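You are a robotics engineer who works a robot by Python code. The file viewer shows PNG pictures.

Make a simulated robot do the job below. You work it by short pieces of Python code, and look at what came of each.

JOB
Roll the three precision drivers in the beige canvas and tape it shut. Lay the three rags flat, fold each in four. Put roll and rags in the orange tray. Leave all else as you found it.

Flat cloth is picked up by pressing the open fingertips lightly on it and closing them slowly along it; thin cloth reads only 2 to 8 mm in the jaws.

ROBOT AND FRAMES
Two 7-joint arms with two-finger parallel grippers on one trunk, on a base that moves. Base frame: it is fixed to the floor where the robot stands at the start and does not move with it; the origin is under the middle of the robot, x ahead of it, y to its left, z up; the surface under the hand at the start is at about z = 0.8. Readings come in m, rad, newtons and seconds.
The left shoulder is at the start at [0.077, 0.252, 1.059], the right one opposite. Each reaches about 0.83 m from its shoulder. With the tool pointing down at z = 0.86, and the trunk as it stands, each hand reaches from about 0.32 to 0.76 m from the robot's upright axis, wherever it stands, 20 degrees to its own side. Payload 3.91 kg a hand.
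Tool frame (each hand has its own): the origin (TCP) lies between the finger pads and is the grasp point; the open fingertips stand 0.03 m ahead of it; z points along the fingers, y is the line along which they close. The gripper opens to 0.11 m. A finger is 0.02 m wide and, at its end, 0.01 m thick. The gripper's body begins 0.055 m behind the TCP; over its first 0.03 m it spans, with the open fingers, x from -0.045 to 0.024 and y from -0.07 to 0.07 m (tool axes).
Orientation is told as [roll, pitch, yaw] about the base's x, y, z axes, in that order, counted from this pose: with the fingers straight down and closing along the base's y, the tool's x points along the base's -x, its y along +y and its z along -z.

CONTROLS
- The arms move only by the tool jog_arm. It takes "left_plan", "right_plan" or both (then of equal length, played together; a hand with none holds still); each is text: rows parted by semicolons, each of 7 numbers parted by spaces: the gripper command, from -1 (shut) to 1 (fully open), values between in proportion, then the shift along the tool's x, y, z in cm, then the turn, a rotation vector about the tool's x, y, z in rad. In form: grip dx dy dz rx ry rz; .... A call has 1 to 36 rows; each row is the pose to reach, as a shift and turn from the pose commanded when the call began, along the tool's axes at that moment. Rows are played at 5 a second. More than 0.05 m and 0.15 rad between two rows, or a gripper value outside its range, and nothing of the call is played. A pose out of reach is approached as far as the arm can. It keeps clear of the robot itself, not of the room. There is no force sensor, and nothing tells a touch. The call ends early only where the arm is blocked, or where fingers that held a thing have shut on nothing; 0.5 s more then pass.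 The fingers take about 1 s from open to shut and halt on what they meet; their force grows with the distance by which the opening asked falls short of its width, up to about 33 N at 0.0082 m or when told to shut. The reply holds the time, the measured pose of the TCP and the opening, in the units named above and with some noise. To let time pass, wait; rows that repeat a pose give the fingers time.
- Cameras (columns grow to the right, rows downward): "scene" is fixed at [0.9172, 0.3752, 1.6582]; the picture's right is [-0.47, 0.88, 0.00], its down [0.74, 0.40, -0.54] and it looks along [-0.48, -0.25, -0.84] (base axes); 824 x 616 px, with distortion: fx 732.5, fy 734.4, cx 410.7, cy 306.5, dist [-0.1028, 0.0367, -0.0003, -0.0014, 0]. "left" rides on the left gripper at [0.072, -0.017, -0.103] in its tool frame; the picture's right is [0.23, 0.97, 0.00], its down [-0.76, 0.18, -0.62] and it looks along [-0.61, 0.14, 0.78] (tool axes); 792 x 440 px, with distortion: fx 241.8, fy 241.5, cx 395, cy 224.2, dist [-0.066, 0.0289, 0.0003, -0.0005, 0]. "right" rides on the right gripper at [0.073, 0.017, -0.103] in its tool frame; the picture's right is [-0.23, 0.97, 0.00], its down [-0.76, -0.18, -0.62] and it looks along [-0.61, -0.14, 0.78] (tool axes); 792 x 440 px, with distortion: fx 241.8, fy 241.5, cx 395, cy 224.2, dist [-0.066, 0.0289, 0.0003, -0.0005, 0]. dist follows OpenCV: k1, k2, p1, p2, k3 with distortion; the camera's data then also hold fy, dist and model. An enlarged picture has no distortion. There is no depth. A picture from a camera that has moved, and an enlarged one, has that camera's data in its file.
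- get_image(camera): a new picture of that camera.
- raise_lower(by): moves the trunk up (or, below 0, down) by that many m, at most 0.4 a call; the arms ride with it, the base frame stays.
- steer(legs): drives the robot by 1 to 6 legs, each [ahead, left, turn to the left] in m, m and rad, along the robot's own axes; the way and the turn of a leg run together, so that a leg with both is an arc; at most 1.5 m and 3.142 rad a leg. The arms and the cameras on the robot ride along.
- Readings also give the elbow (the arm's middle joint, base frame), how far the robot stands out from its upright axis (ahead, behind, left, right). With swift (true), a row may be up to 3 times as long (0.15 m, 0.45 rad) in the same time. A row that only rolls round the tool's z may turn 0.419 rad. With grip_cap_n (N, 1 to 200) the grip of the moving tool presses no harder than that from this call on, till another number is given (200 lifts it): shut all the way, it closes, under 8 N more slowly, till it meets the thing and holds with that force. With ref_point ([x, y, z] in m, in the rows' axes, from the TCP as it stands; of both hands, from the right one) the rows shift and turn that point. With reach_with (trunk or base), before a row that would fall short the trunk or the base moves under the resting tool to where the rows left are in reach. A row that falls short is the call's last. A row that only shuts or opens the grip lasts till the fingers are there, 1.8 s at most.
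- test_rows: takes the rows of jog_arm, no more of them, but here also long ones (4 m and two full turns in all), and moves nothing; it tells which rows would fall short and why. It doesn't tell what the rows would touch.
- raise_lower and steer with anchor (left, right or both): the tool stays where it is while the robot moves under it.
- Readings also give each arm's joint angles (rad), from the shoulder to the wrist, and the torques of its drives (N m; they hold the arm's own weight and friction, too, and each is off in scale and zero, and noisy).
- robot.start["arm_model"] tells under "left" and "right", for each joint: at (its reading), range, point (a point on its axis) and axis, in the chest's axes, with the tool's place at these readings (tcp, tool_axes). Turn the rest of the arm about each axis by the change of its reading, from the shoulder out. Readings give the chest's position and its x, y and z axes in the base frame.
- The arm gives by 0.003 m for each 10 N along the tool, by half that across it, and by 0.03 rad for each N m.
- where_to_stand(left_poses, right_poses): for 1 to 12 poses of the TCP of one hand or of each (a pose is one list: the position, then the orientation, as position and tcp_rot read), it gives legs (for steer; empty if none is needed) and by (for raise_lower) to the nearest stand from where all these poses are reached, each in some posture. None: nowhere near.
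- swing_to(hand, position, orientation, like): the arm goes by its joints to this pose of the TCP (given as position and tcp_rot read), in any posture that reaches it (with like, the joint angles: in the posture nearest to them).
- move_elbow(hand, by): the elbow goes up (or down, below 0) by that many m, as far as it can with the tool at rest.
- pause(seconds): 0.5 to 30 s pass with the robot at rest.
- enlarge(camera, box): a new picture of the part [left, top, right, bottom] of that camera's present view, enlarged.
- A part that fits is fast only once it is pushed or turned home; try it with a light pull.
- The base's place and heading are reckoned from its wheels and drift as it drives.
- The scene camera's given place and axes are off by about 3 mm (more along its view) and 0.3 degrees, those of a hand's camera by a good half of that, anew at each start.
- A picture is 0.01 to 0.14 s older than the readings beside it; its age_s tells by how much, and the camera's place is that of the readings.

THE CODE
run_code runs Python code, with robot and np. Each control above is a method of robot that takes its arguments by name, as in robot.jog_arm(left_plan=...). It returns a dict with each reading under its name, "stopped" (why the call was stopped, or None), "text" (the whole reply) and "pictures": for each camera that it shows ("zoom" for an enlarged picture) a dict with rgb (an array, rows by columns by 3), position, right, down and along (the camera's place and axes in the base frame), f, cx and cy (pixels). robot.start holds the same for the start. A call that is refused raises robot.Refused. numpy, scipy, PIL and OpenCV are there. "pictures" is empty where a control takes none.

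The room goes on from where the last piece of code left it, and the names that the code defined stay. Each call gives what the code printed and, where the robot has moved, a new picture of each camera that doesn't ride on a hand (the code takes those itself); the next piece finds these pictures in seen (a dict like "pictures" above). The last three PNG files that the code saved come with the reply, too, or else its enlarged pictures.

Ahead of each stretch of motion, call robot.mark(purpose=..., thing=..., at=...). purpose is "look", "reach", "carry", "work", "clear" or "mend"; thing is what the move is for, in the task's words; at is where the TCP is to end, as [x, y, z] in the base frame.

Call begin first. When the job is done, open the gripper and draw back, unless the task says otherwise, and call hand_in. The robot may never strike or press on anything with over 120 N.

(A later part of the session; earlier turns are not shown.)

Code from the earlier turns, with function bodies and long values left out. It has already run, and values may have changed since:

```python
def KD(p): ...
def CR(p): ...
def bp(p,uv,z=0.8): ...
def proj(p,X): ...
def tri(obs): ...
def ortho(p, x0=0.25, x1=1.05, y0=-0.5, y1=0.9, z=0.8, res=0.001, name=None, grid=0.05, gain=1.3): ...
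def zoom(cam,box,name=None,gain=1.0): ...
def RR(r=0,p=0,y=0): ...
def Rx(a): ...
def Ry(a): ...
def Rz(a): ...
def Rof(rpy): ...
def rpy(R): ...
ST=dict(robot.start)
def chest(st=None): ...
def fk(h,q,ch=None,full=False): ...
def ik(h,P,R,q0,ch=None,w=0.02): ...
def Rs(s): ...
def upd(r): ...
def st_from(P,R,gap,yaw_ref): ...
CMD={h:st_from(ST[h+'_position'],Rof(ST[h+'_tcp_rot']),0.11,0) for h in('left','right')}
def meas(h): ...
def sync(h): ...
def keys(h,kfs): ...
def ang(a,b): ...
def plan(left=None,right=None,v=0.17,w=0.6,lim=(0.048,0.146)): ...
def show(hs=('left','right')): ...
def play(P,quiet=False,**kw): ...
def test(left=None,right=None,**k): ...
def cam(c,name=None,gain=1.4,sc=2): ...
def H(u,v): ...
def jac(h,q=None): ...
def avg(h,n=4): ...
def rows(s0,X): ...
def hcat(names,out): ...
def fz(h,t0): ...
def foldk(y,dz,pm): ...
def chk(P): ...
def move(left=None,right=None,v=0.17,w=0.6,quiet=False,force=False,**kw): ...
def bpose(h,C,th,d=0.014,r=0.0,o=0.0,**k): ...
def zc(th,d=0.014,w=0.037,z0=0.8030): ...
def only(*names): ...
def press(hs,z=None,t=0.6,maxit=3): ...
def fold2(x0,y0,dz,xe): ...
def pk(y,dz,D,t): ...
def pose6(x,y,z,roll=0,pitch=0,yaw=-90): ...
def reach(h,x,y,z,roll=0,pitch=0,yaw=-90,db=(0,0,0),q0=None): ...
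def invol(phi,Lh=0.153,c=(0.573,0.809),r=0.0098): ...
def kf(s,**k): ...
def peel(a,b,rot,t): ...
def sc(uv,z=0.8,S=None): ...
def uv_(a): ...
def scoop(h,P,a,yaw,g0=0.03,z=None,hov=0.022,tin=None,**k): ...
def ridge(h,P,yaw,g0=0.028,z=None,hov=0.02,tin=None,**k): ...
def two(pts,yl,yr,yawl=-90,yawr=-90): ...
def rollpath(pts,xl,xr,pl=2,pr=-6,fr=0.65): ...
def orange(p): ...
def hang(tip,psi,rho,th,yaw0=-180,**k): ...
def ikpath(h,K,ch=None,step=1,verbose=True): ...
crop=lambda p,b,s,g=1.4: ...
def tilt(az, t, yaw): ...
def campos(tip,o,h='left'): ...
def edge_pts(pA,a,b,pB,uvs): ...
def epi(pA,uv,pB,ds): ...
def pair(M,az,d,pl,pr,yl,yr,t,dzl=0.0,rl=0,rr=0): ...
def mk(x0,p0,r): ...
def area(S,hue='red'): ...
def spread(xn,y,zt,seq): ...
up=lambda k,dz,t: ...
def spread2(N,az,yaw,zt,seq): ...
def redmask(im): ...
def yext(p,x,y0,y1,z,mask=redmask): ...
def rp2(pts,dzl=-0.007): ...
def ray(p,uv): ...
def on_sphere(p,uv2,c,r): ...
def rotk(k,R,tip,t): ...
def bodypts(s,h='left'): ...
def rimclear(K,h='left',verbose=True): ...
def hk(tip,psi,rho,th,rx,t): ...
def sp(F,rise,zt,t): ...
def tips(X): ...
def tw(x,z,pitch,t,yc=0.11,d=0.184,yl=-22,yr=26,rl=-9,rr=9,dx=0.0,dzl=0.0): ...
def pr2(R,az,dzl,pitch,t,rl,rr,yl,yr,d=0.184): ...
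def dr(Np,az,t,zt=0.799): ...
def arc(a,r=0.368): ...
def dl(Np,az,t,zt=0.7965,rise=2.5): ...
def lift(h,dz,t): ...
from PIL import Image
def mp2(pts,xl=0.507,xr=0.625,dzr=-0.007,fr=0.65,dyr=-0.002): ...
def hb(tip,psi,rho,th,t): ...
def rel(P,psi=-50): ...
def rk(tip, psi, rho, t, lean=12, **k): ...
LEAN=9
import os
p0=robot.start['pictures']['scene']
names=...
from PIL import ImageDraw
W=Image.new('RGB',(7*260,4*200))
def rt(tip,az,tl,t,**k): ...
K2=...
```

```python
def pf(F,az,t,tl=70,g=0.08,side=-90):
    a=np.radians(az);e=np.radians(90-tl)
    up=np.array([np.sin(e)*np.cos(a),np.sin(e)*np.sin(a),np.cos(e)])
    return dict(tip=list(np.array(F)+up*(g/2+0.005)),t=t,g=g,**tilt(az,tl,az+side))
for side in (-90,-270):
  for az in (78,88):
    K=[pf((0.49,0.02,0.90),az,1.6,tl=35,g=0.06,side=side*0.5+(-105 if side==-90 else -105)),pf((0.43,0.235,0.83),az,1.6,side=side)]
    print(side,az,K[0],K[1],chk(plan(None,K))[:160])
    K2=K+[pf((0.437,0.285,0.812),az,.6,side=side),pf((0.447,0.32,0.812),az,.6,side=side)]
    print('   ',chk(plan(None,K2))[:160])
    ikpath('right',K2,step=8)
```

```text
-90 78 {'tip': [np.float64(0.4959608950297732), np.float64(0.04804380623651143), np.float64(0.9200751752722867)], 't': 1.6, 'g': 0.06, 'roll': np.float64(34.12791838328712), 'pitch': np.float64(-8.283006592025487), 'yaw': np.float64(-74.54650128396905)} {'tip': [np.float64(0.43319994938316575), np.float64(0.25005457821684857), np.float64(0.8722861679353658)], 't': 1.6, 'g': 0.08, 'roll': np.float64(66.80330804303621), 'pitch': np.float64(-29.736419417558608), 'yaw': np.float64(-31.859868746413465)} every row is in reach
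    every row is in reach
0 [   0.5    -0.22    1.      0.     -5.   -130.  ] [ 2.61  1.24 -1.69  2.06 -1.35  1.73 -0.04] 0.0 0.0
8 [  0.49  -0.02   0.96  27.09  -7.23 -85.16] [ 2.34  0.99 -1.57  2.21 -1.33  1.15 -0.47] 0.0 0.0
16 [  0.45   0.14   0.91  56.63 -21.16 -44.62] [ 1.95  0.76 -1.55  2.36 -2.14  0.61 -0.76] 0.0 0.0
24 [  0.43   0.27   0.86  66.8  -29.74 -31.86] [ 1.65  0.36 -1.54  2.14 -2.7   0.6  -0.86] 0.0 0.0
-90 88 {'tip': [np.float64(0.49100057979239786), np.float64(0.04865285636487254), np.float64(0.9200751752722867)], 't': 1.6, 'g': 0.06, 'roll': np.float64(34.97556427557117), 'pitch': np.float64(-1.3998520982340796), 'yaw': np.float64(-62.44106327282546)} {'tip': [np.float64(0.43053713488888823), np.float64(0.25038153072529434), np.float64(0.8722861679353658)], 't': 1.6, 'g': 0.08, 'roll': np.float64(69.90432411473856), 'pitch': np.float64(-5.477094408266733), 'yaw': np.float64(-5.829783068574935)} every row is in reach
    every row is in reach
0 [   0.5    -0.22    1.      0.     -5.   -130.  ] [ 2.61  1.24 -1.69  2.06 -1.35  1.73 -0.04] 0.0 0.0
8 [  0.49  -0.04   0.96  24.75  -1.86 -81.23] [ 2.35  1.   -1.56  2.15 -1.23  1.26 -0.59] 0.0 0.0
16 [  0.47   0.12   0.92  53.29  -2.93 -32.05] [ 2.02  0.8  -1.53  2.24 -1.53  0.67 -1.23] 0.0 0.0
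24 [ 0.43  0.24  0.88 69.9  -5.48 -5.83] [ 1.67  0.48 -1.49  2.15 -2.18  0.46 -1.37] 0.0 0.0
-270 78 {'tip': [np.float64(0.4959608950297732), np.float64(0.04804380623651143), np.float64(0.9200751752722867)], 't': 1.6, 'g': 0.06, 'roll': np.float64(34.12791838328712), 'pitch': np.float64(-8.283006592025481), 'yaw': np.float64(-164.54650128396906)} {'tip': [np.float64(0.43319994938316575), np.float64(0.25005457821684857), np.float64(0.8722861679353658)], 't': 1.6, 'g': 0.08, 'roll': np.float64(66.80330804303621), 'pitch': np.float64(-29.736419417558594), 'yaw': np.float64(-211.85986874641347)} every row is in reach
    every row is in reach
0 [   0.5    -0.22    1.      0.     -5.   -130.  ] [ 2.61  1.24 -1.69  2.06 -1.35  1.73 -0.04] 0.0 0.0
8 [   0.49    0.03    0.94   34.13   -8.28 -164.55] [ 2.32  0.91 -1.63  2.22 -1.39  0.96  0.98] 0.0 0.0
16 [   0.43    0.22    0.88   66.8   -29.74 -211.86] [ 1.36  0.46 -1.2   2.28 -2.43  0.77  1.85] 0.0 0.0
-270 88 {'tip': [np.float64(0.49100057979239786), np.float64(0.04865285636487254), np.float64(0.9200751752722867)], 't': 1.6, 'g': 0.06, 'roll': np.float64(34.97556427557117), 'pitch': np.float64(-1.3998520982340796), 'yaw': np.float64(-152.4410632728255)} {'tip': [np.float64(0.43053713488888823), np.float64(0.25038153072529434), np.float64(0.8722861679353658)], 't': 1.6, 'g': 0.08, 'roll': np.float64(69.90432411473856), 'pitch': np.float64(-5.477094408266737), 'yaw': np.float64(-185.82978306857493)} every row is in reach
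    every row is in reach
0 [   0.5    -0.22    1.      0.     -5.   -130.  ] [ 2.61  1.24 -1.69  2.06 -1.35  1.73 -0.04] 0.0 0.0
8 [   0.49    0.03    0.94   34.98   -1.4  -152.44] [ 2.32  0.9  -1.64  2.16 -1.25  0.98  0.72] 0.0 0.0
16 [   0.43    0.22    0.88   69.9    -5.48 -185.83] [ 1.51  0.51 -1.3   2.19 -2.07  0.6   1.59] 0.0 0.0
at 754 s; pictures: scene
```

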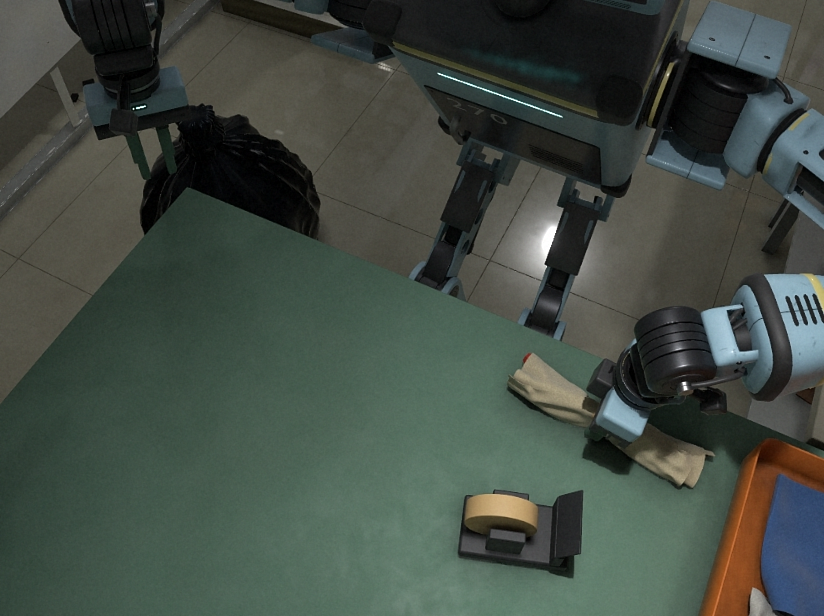

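```python
robot.mark(purpose='mend',thing='red precision driver',at=[0.433,0.22,0.878])
KR=[pf((0.49,0.02,0.90),80,1.4,tl=35,g=0.06,side=-240),pf((0.436,0.228,0.826),82,1.8,side=-270)]
KL=[dict(g=0.024,t=1.4),dict(tip=[0.483,0.404,0.801],g=0.052,t=1.8)]
move(left=KL,right=KR)
t0=np.array(ST['right_joint torques'])
pr=cam('right','r.png',1.5,2)
zs=zoom('scene',[470,320,630,450],'z.png',1.6)
pl=cam('left','l.png',1.5,2)
```

```text
rows 16 t 758.0
left meas [  0.483    0.4083   0.8304  -9.11    -0.1142 -89.9934   0.0521] 
   err mm [ 0.  -0.4 -0.2] deg [-0.1 -0.1  0. ] q [2.325, 1.159, -1.89, 2.178, 1.628, -1.269, -0.581] tau [8.0, -2.0, 8.93, -0.61, 0.1, 0.22, 0.05]
right meas [   0.434     0.2152    0.8792   68.4657  -21.3933 -202.7779    0.079 ] 
   err mm [-0.2 -0.1  0.7] deg [-0.1 -0.5 -0.4] q [1.719, 0.559, -1.52, 2.251, -2.454, 0.496, 2.093] tau [13.8, -0.17, 7.46, 2.2, -0.06, -0.62, -0.13]
at 758 s; pictures: scene, r.png, z.png, l.png
```

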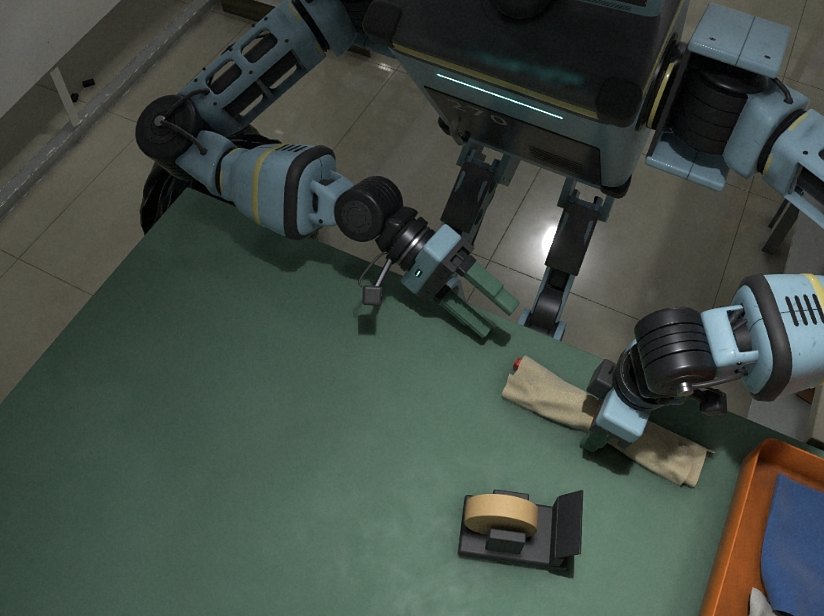

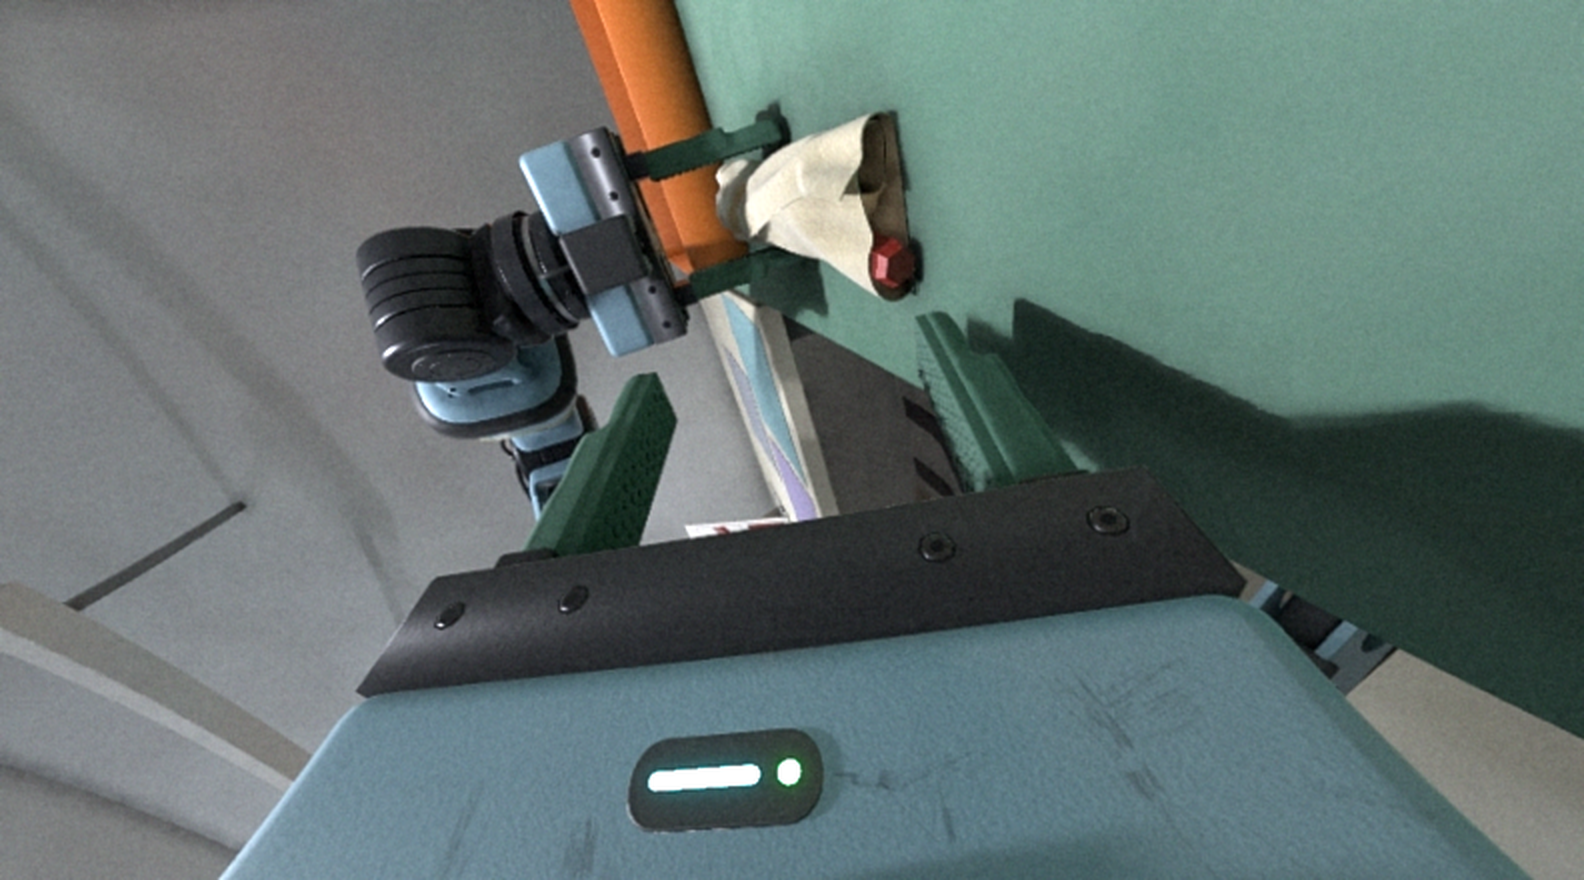

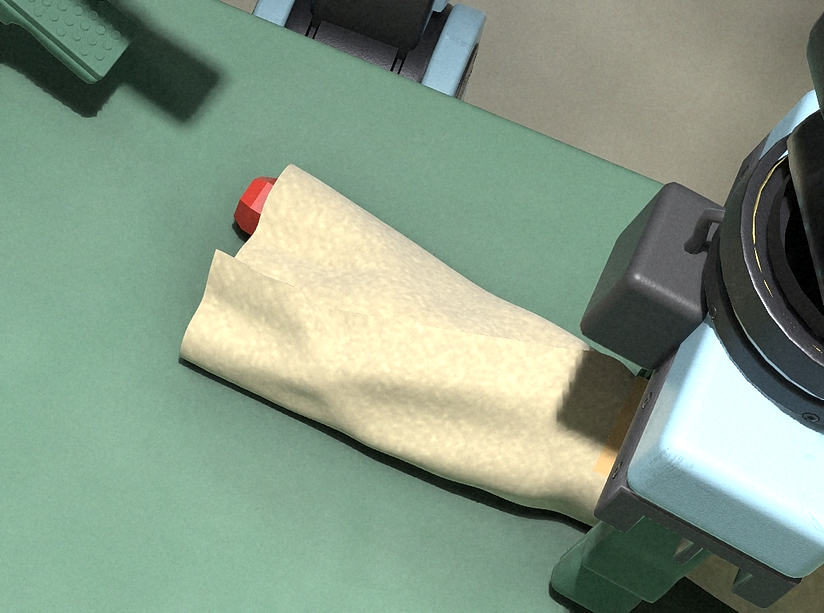

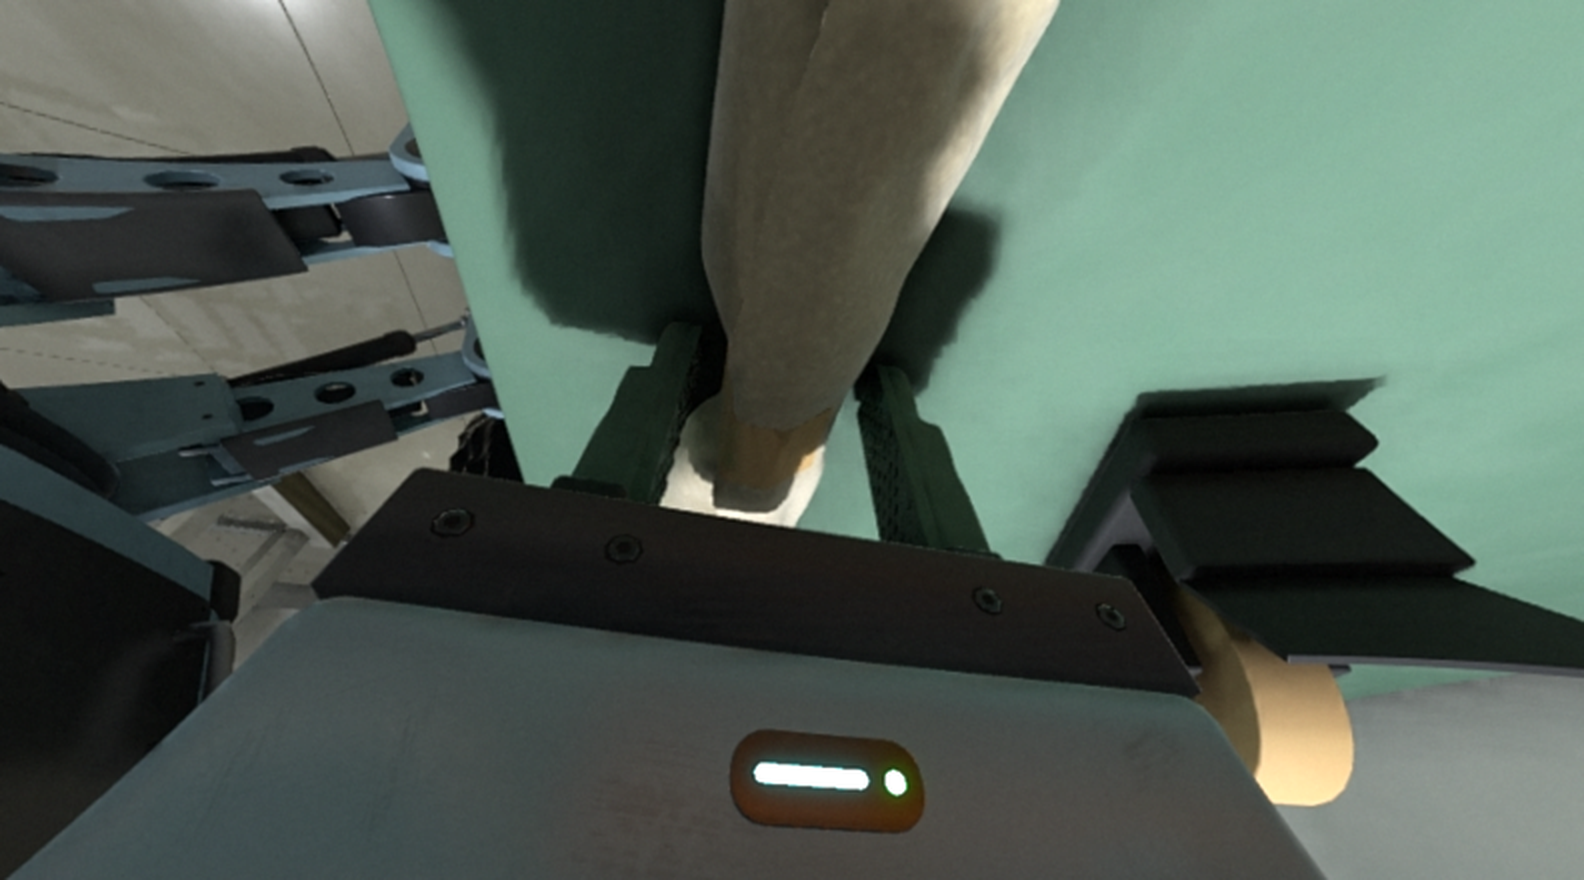

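```python
zr=zoom('right',[395,40,505,190],'zr.png',2.0)
print(zr['rgb'].shape)
```

```text
(441, 792, 3)
at 758 s; pictures: zr.png
```

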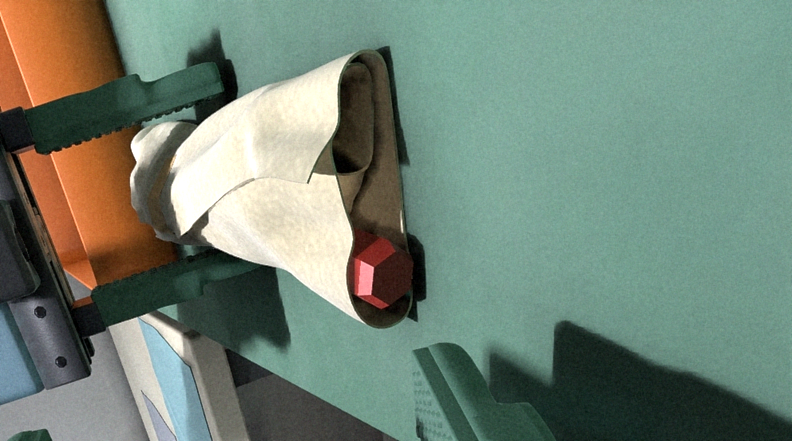

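```python
print('lip corner (flap)',tri([(zs,(217,251)),(zr,(309,183))]))
print('butt top corner',tri([(zs,(239,195)),(zr,(377,266))]))
for z in (0.808,0.811,0.814): print(z,bp(zr,(396,273),z))
print('shadow edge',bp(zr,(425,270),0.7987),bp(zr,(425,270),0.801))
s=CMD['right'];R=Rs(s);print(s,R)
F=np.array([0.436,0.228,0.826]);print(proj(zr,F),proj(zr,F+0.01*R[:,0]))
print('bottom lip',bp(zr,(409,245),0.801),'near side',bp(zr,(378,327),0.811),'top lip',tri([(zs,(263,212)),(zr,(349,262))]))
ortho(zs,0.41,0.54,0.25,0.42,0.82,0.00015,'o.png',0.01,1.5)
```

```text
lip corner (flap) (array([0.4756, 0.2825, 0.8245]), [0.0002, 0.0002])
butt top corner (array([0.4506, 0.2794, 0.8118]), [0.0009, 0.0009])
0.808 [0.4486 0.276  0.808 ]
0.811 [0.45   0.2703 0.811 ]
0.814 [0.4514 0.2645 0.814 ]
shadow edge [0.4463 0.2773 0.7987] [0.4473 0.2733 0.801 ]
[   0.4342    0.2153    0.8785   68.5203  -20.9256 -202.3384    0.08  ] [[ 0.9903 -0.0476  0.1308]
 [-0.1392 -0.3387  0.9305]
 [ 0.     -0.9397 -0.342 ]]
[443.5581 378.4263] [441.448  334.0438]
bottom lip [0.4535 0.2798 0.801 ] near side [0.4334 0.2859 0.811 ] top lip (array([0.4532, 0.2879, 0.8153]), [0.0001, 0.0001])
at 758 s; pictures: o.png
```

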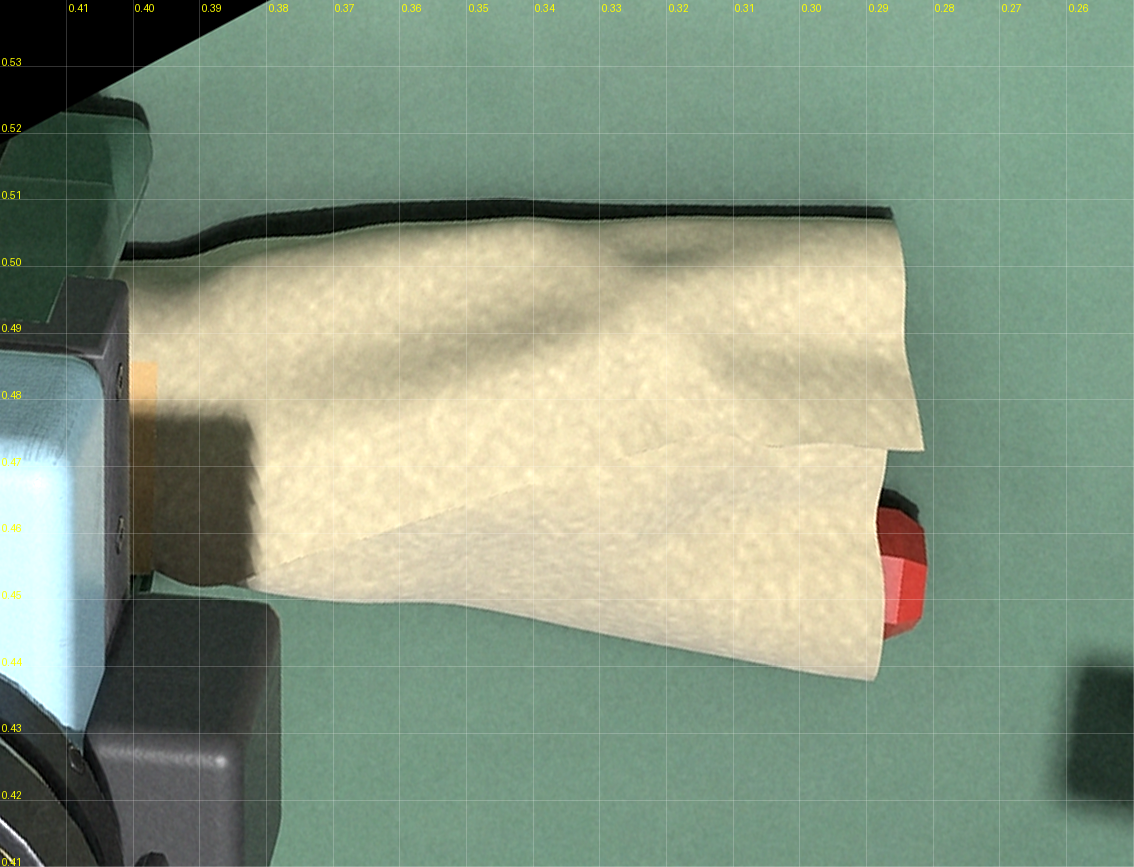

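```python
robot.mark(purpose='mend',thing='red precision driver',at=[0.452,0.30,0.866])
KR=[pf((0.446,0.266,0.8095),81,1.0,tl=73.5,g=0.095,side=-270),pf((0.4515,0.298,0.809),81,1.2,tl=73.5,g=0.095,side=-270)]
P=np.concatenate([bodypts(s,'right') for s in plan(None,KR)['right'][-3:]]);print('lowest',P[:,2].min())
move(right=KR)
print(fz('right',t0))
zr=zoom('right',[395,60,505,210],'zr.png',2.0)
zs=zoom('scene',[470,320,730,510],'z.png',1.6)
```

```text
lowest 0.8042059013256591
rows 11 t 760.7
right meas [   0.4487    0.2842    0.8682   71.1978  -27.5494 -208.7382    0.0938] 
   err mm [-0.6 -0.1  0.3] deg [-0.1  0.3  0.4] q [1.625, 0.344, -1.48, 2.058, -2.557, 0.492, 2.096] tau [13.62, -2.43, 8.05, 2.23, -0.24, -0.6, -0.1]
-0.7028800026974066
at 761 s; pictures: scene, zr.png, z.png
```

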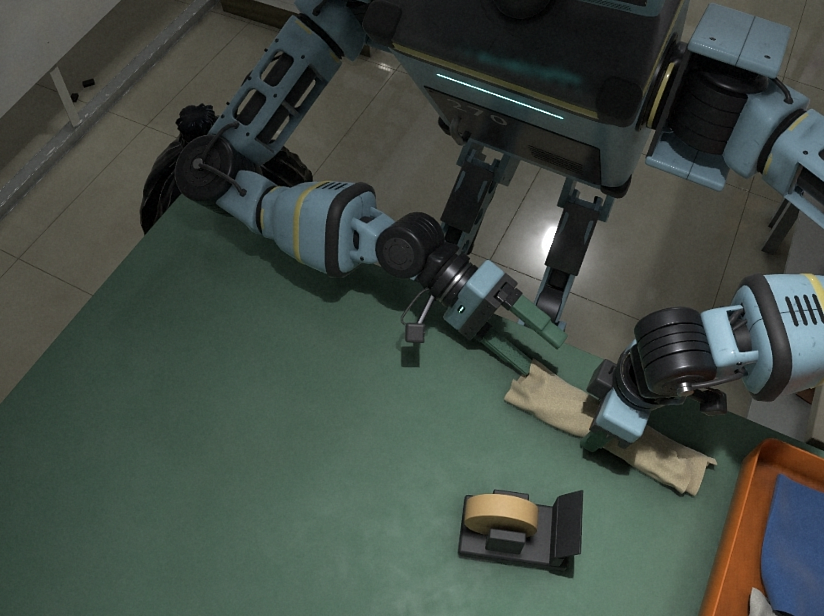

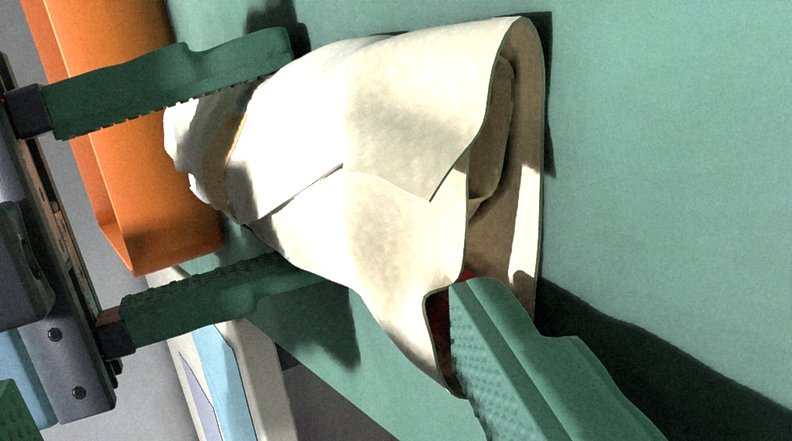

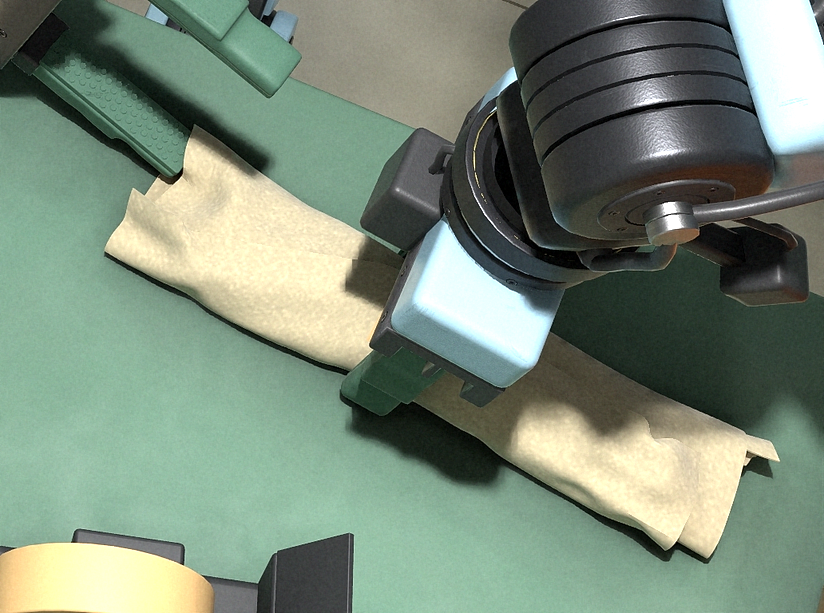

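```python
ortho(zs,0.40,0.58,0.25,0.60,0.815,0.00025,'o.png',0.02,1.5)
z2=zoom('scene',[495,345,565,405],'z.png',1.6)
zr=zoom('right',[440,135,500,195],'zr.png',2.2)
```

```text
at 761 s; pictures: o.png, z.png, zr.png
```

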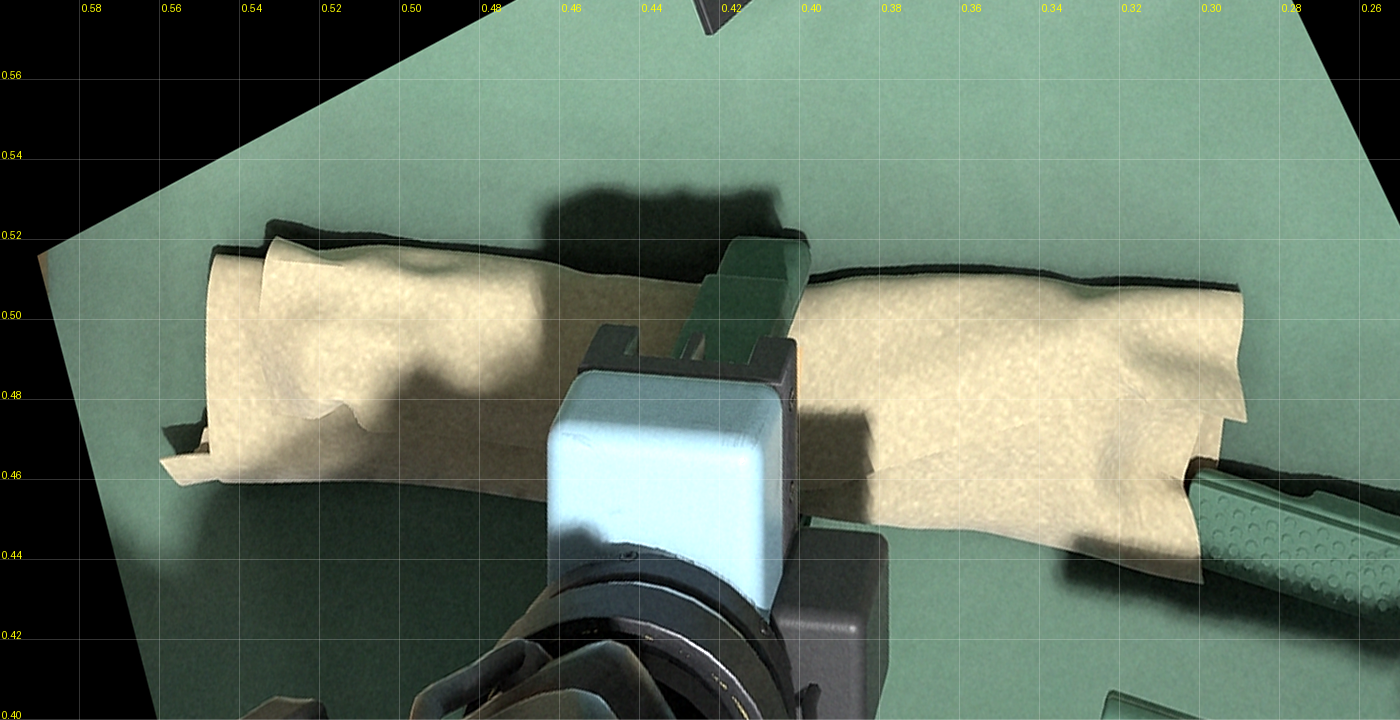

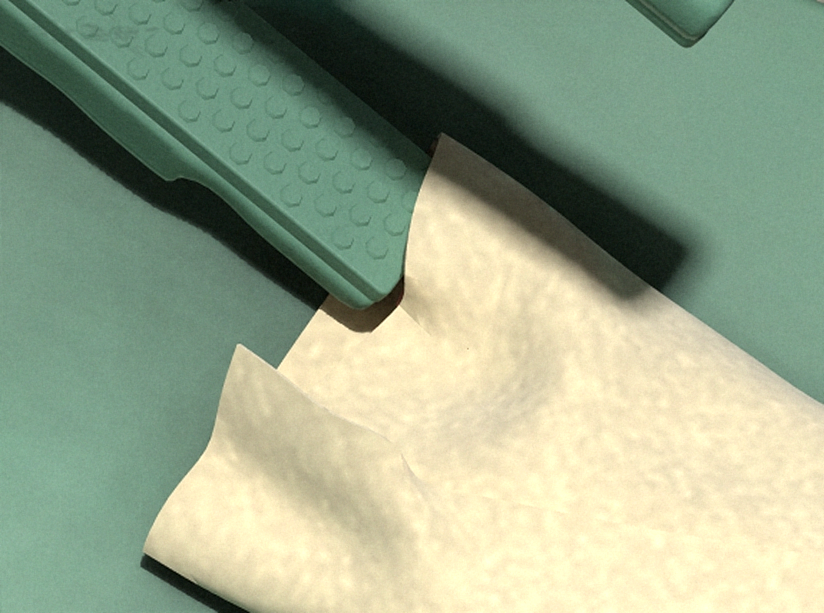

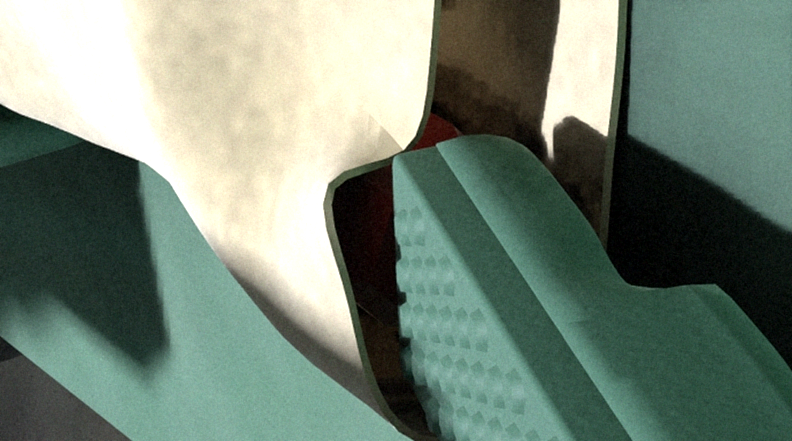

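```python
KR=[pf((0.450,0.294,0.8075),81,0.4,tl=73.5,g=0.095,side=-270),pf((0.4495,0.296,0.8060),81,0.4,tl=74,g=0.098,side=-270),pf((0.452,0.312,0.8062),81,0.8,tl=74,g=0.098,side=-270)]
P=np.concatenate([bodypts(s,'right') for s in plan(None,KR)['right'][-3:]]);print('lowest',P[:,2].min())
move(right=KR)
print(fz('right',t0))
zs=zoom('scene',[470,320,730,510],None,1.6)
ortho(zs,0.40,0.58,0.25,0.60,0.815,0.00025,'o.png',0.02,1.5)
z2=zoom('scene',[495,345,565,405],'z.png',1.6)
zr=zoom('right',[410,95,520,205],'zr.png',2.2)
```

```text
lowest 0.8012793167147579
rows 8 t 763.0
right meas [   0.4494    0.2978    0.866    71.5956  -27.8942 -209.3948    0.097 ] 
   err mm [-0.4 -0.4 -0.4] deg [-0.1  0.7  0.5] q [1.613, 0.302, -1.478, 2.019, -2.571, 0.49, 2.098] tau [14.51, -2.68, 8.13, 2.81, -0.06, -0.63, -0.09]
-1.7881636606668978
at 763 s; pictures: scene, o.png, z.png, zr.png
```

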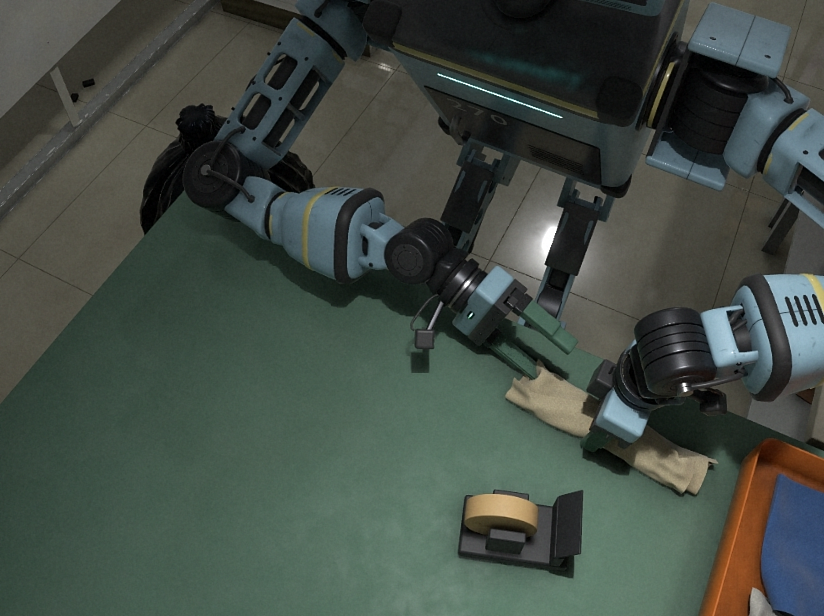

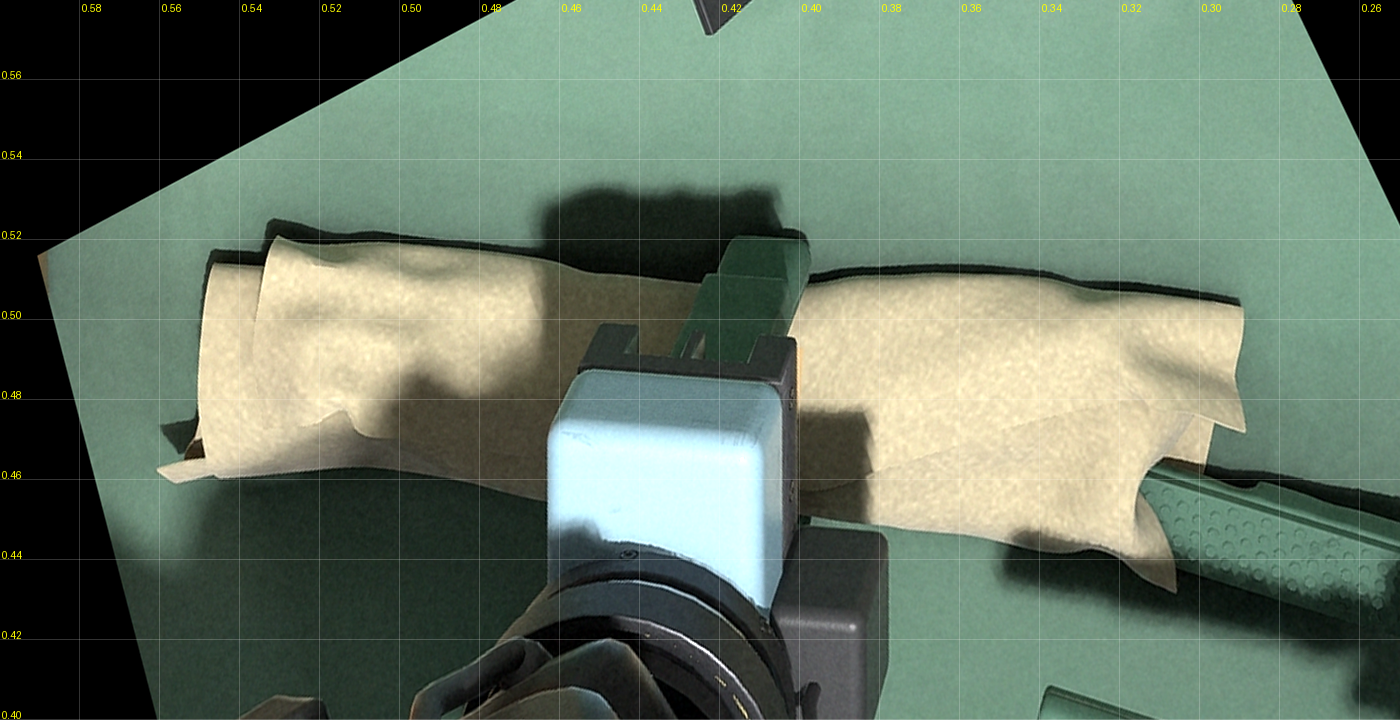

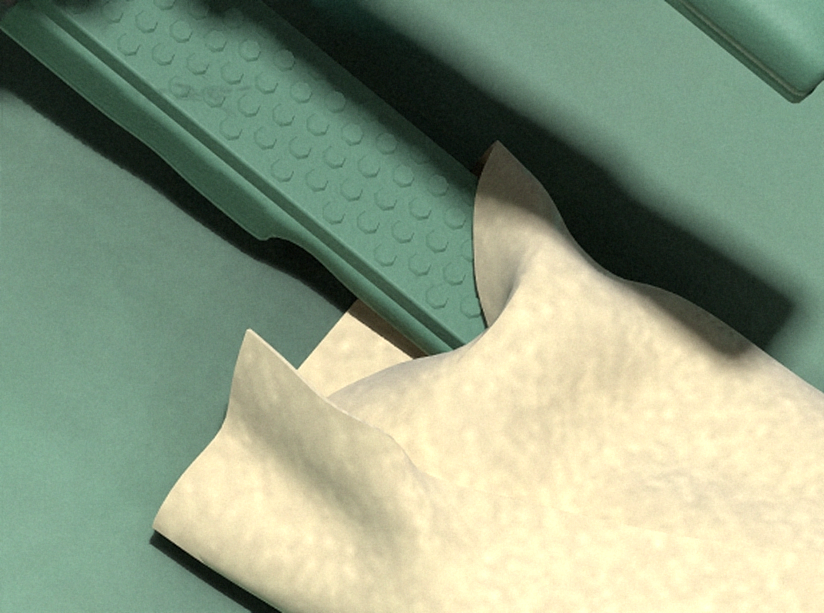

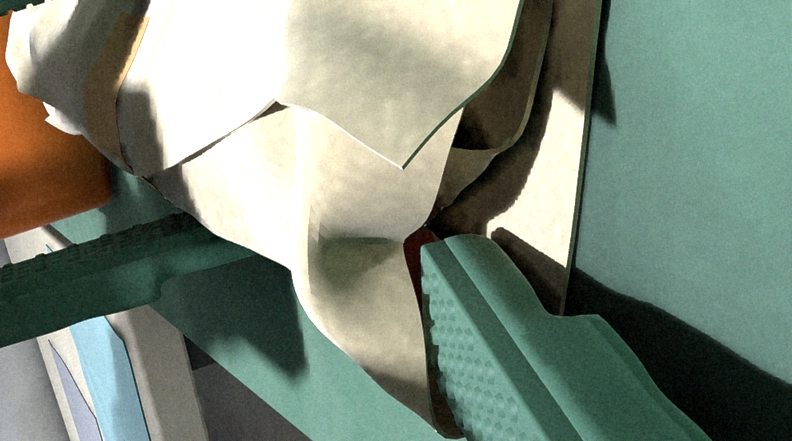

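```python
KR=[pf((0.454,0.324,0.8068),81,0.6,tl=74,g=0.098,side=-270)]
move(right=KR,quiet=True)
zr=zoom('right',[410,95,520,205],'zr0.png',2.2)
KR=[pf((0.450,0.30,0.8095),81,0.6,tl=74,g=0.098,side=-270),pf((0.452,0.235,0.822),84,0.8,tl=72,g=0.09,side=-270)]
move(right=KR)
zs=zoom('scene',[470,320,730,510],None,1.6)
ortho(zs,0.40,0.58,0.25,0.60,0.815,0.00025,'o.png',0.02,1.5)
zr=zoom('right',[395,60,505,190],'zr.png',2.2)
```

```text
rows 7 t 766.0
right meas [   0.4503    0.2215    0.8786   71.3785  -18.9534 -200.2205    0.0898] 
   err mm [-0.3 -0.5 -0.2] deg [ 0.3 -1.1 -1.4] q [1.785, 0.548, -1.588, 2.169, -2.405, 0.351, 2.066] tau [14.58, -0.94, 7.79, 1.93, -0.06, -0.62, -0.08]
at 766 s; pictures: scene, zr0.png, o.png, zr.png
```

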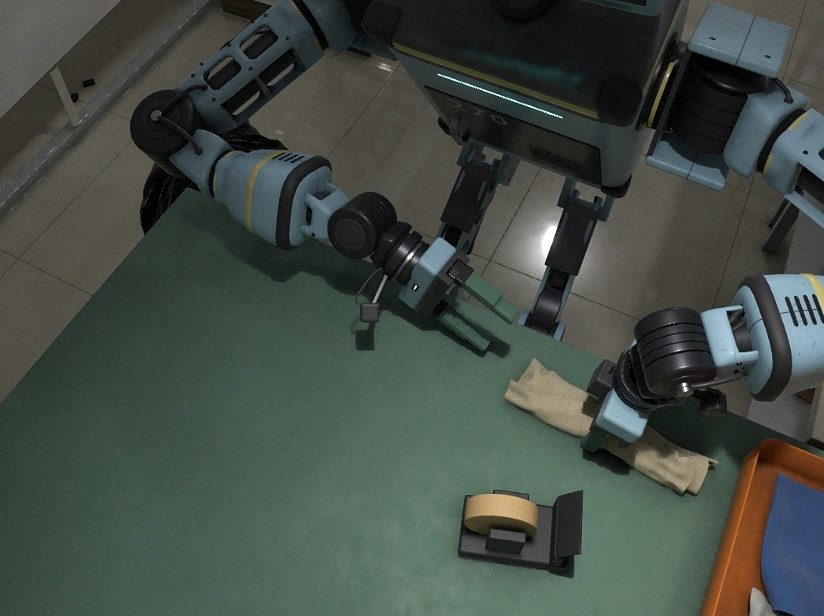

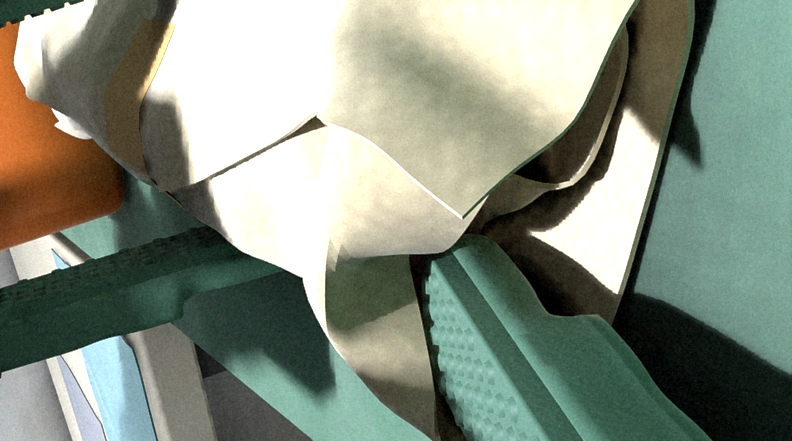

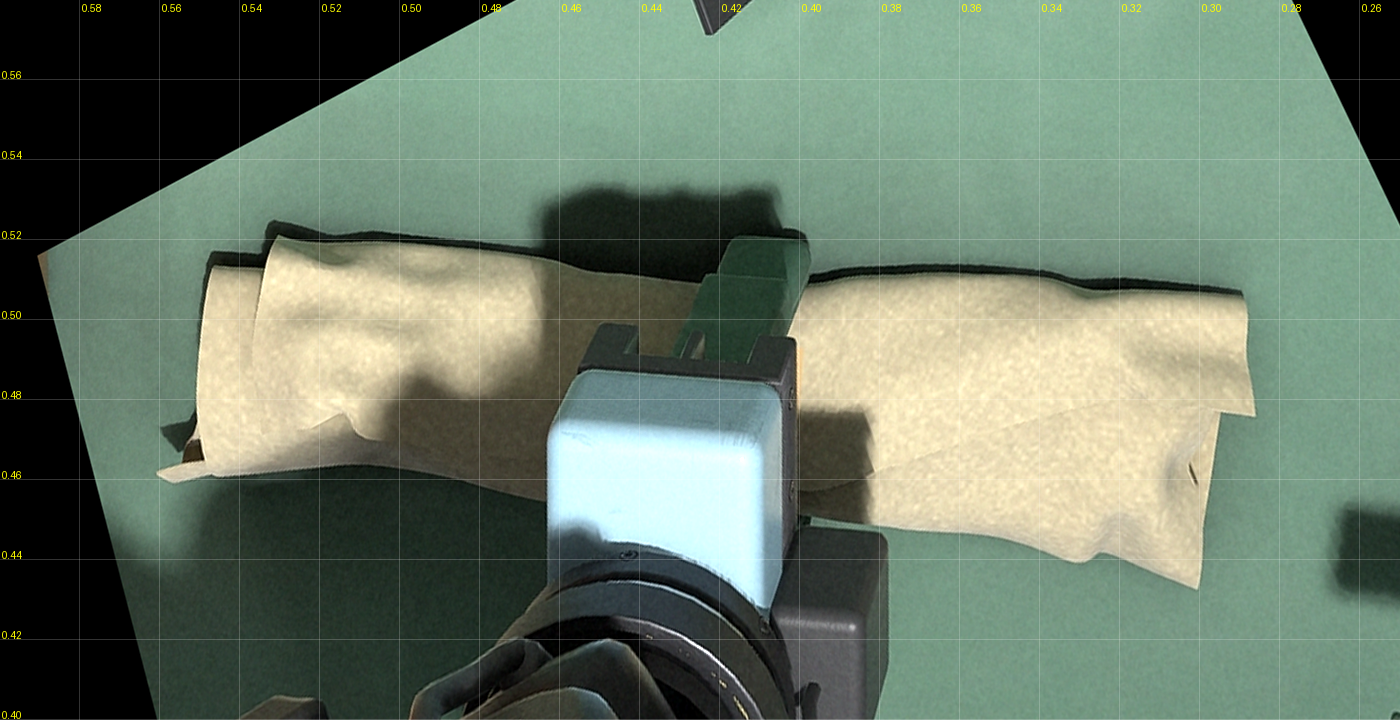

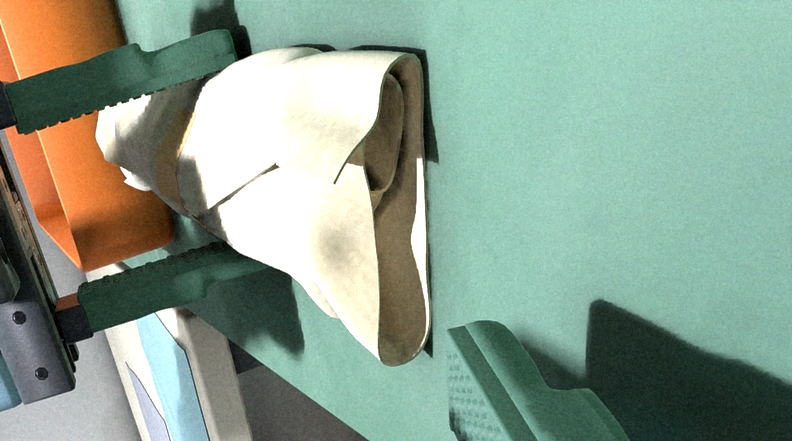

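```python
robot.mark(purpose='reach',thing='roll',at=[0.48,0.375,0.829])
move(left=[rk((0.481,0.398,0.803),-90,0,0.4,LEAN,g=0.076),rk((0.479,0.371,0.7995),-90,0,0.6,LEAN,g=0.076)],quiet=True)
tl0=np.array(ST['left_joint torques'])
move(left=[dict(g=0.052,t=0.8),dict(g=0.030,t=1.4)],grip_cap_n=18)
print(fz('left',tl0))
zs=zoom('scene',[470,320,730,510],'z.png',1.6)
zr=zoom('right',[365,40,505,190],'zr.png',2.0)
pl=cam('left','l.png',1.6,2)
```

```text
rows 11 t 770.2
left meas [  0.4792   0.3755   0.8292  -9.1097  -0.1906 -89.8682   0.0379] 
   err mm [ 0.2 -0.2  0.1] deg [-0.1 -0.2  0.1] q [2.302, 1.077, -1.871, 2.206, 1.604, -1.253, -0.468] tau [8.56, -1.34, 8.98, -0.55, 0.1, 0.2, 0.07]
-0.5390777893400824
at 771 s; pictures: scene, z.png, zr.png, l.png
```

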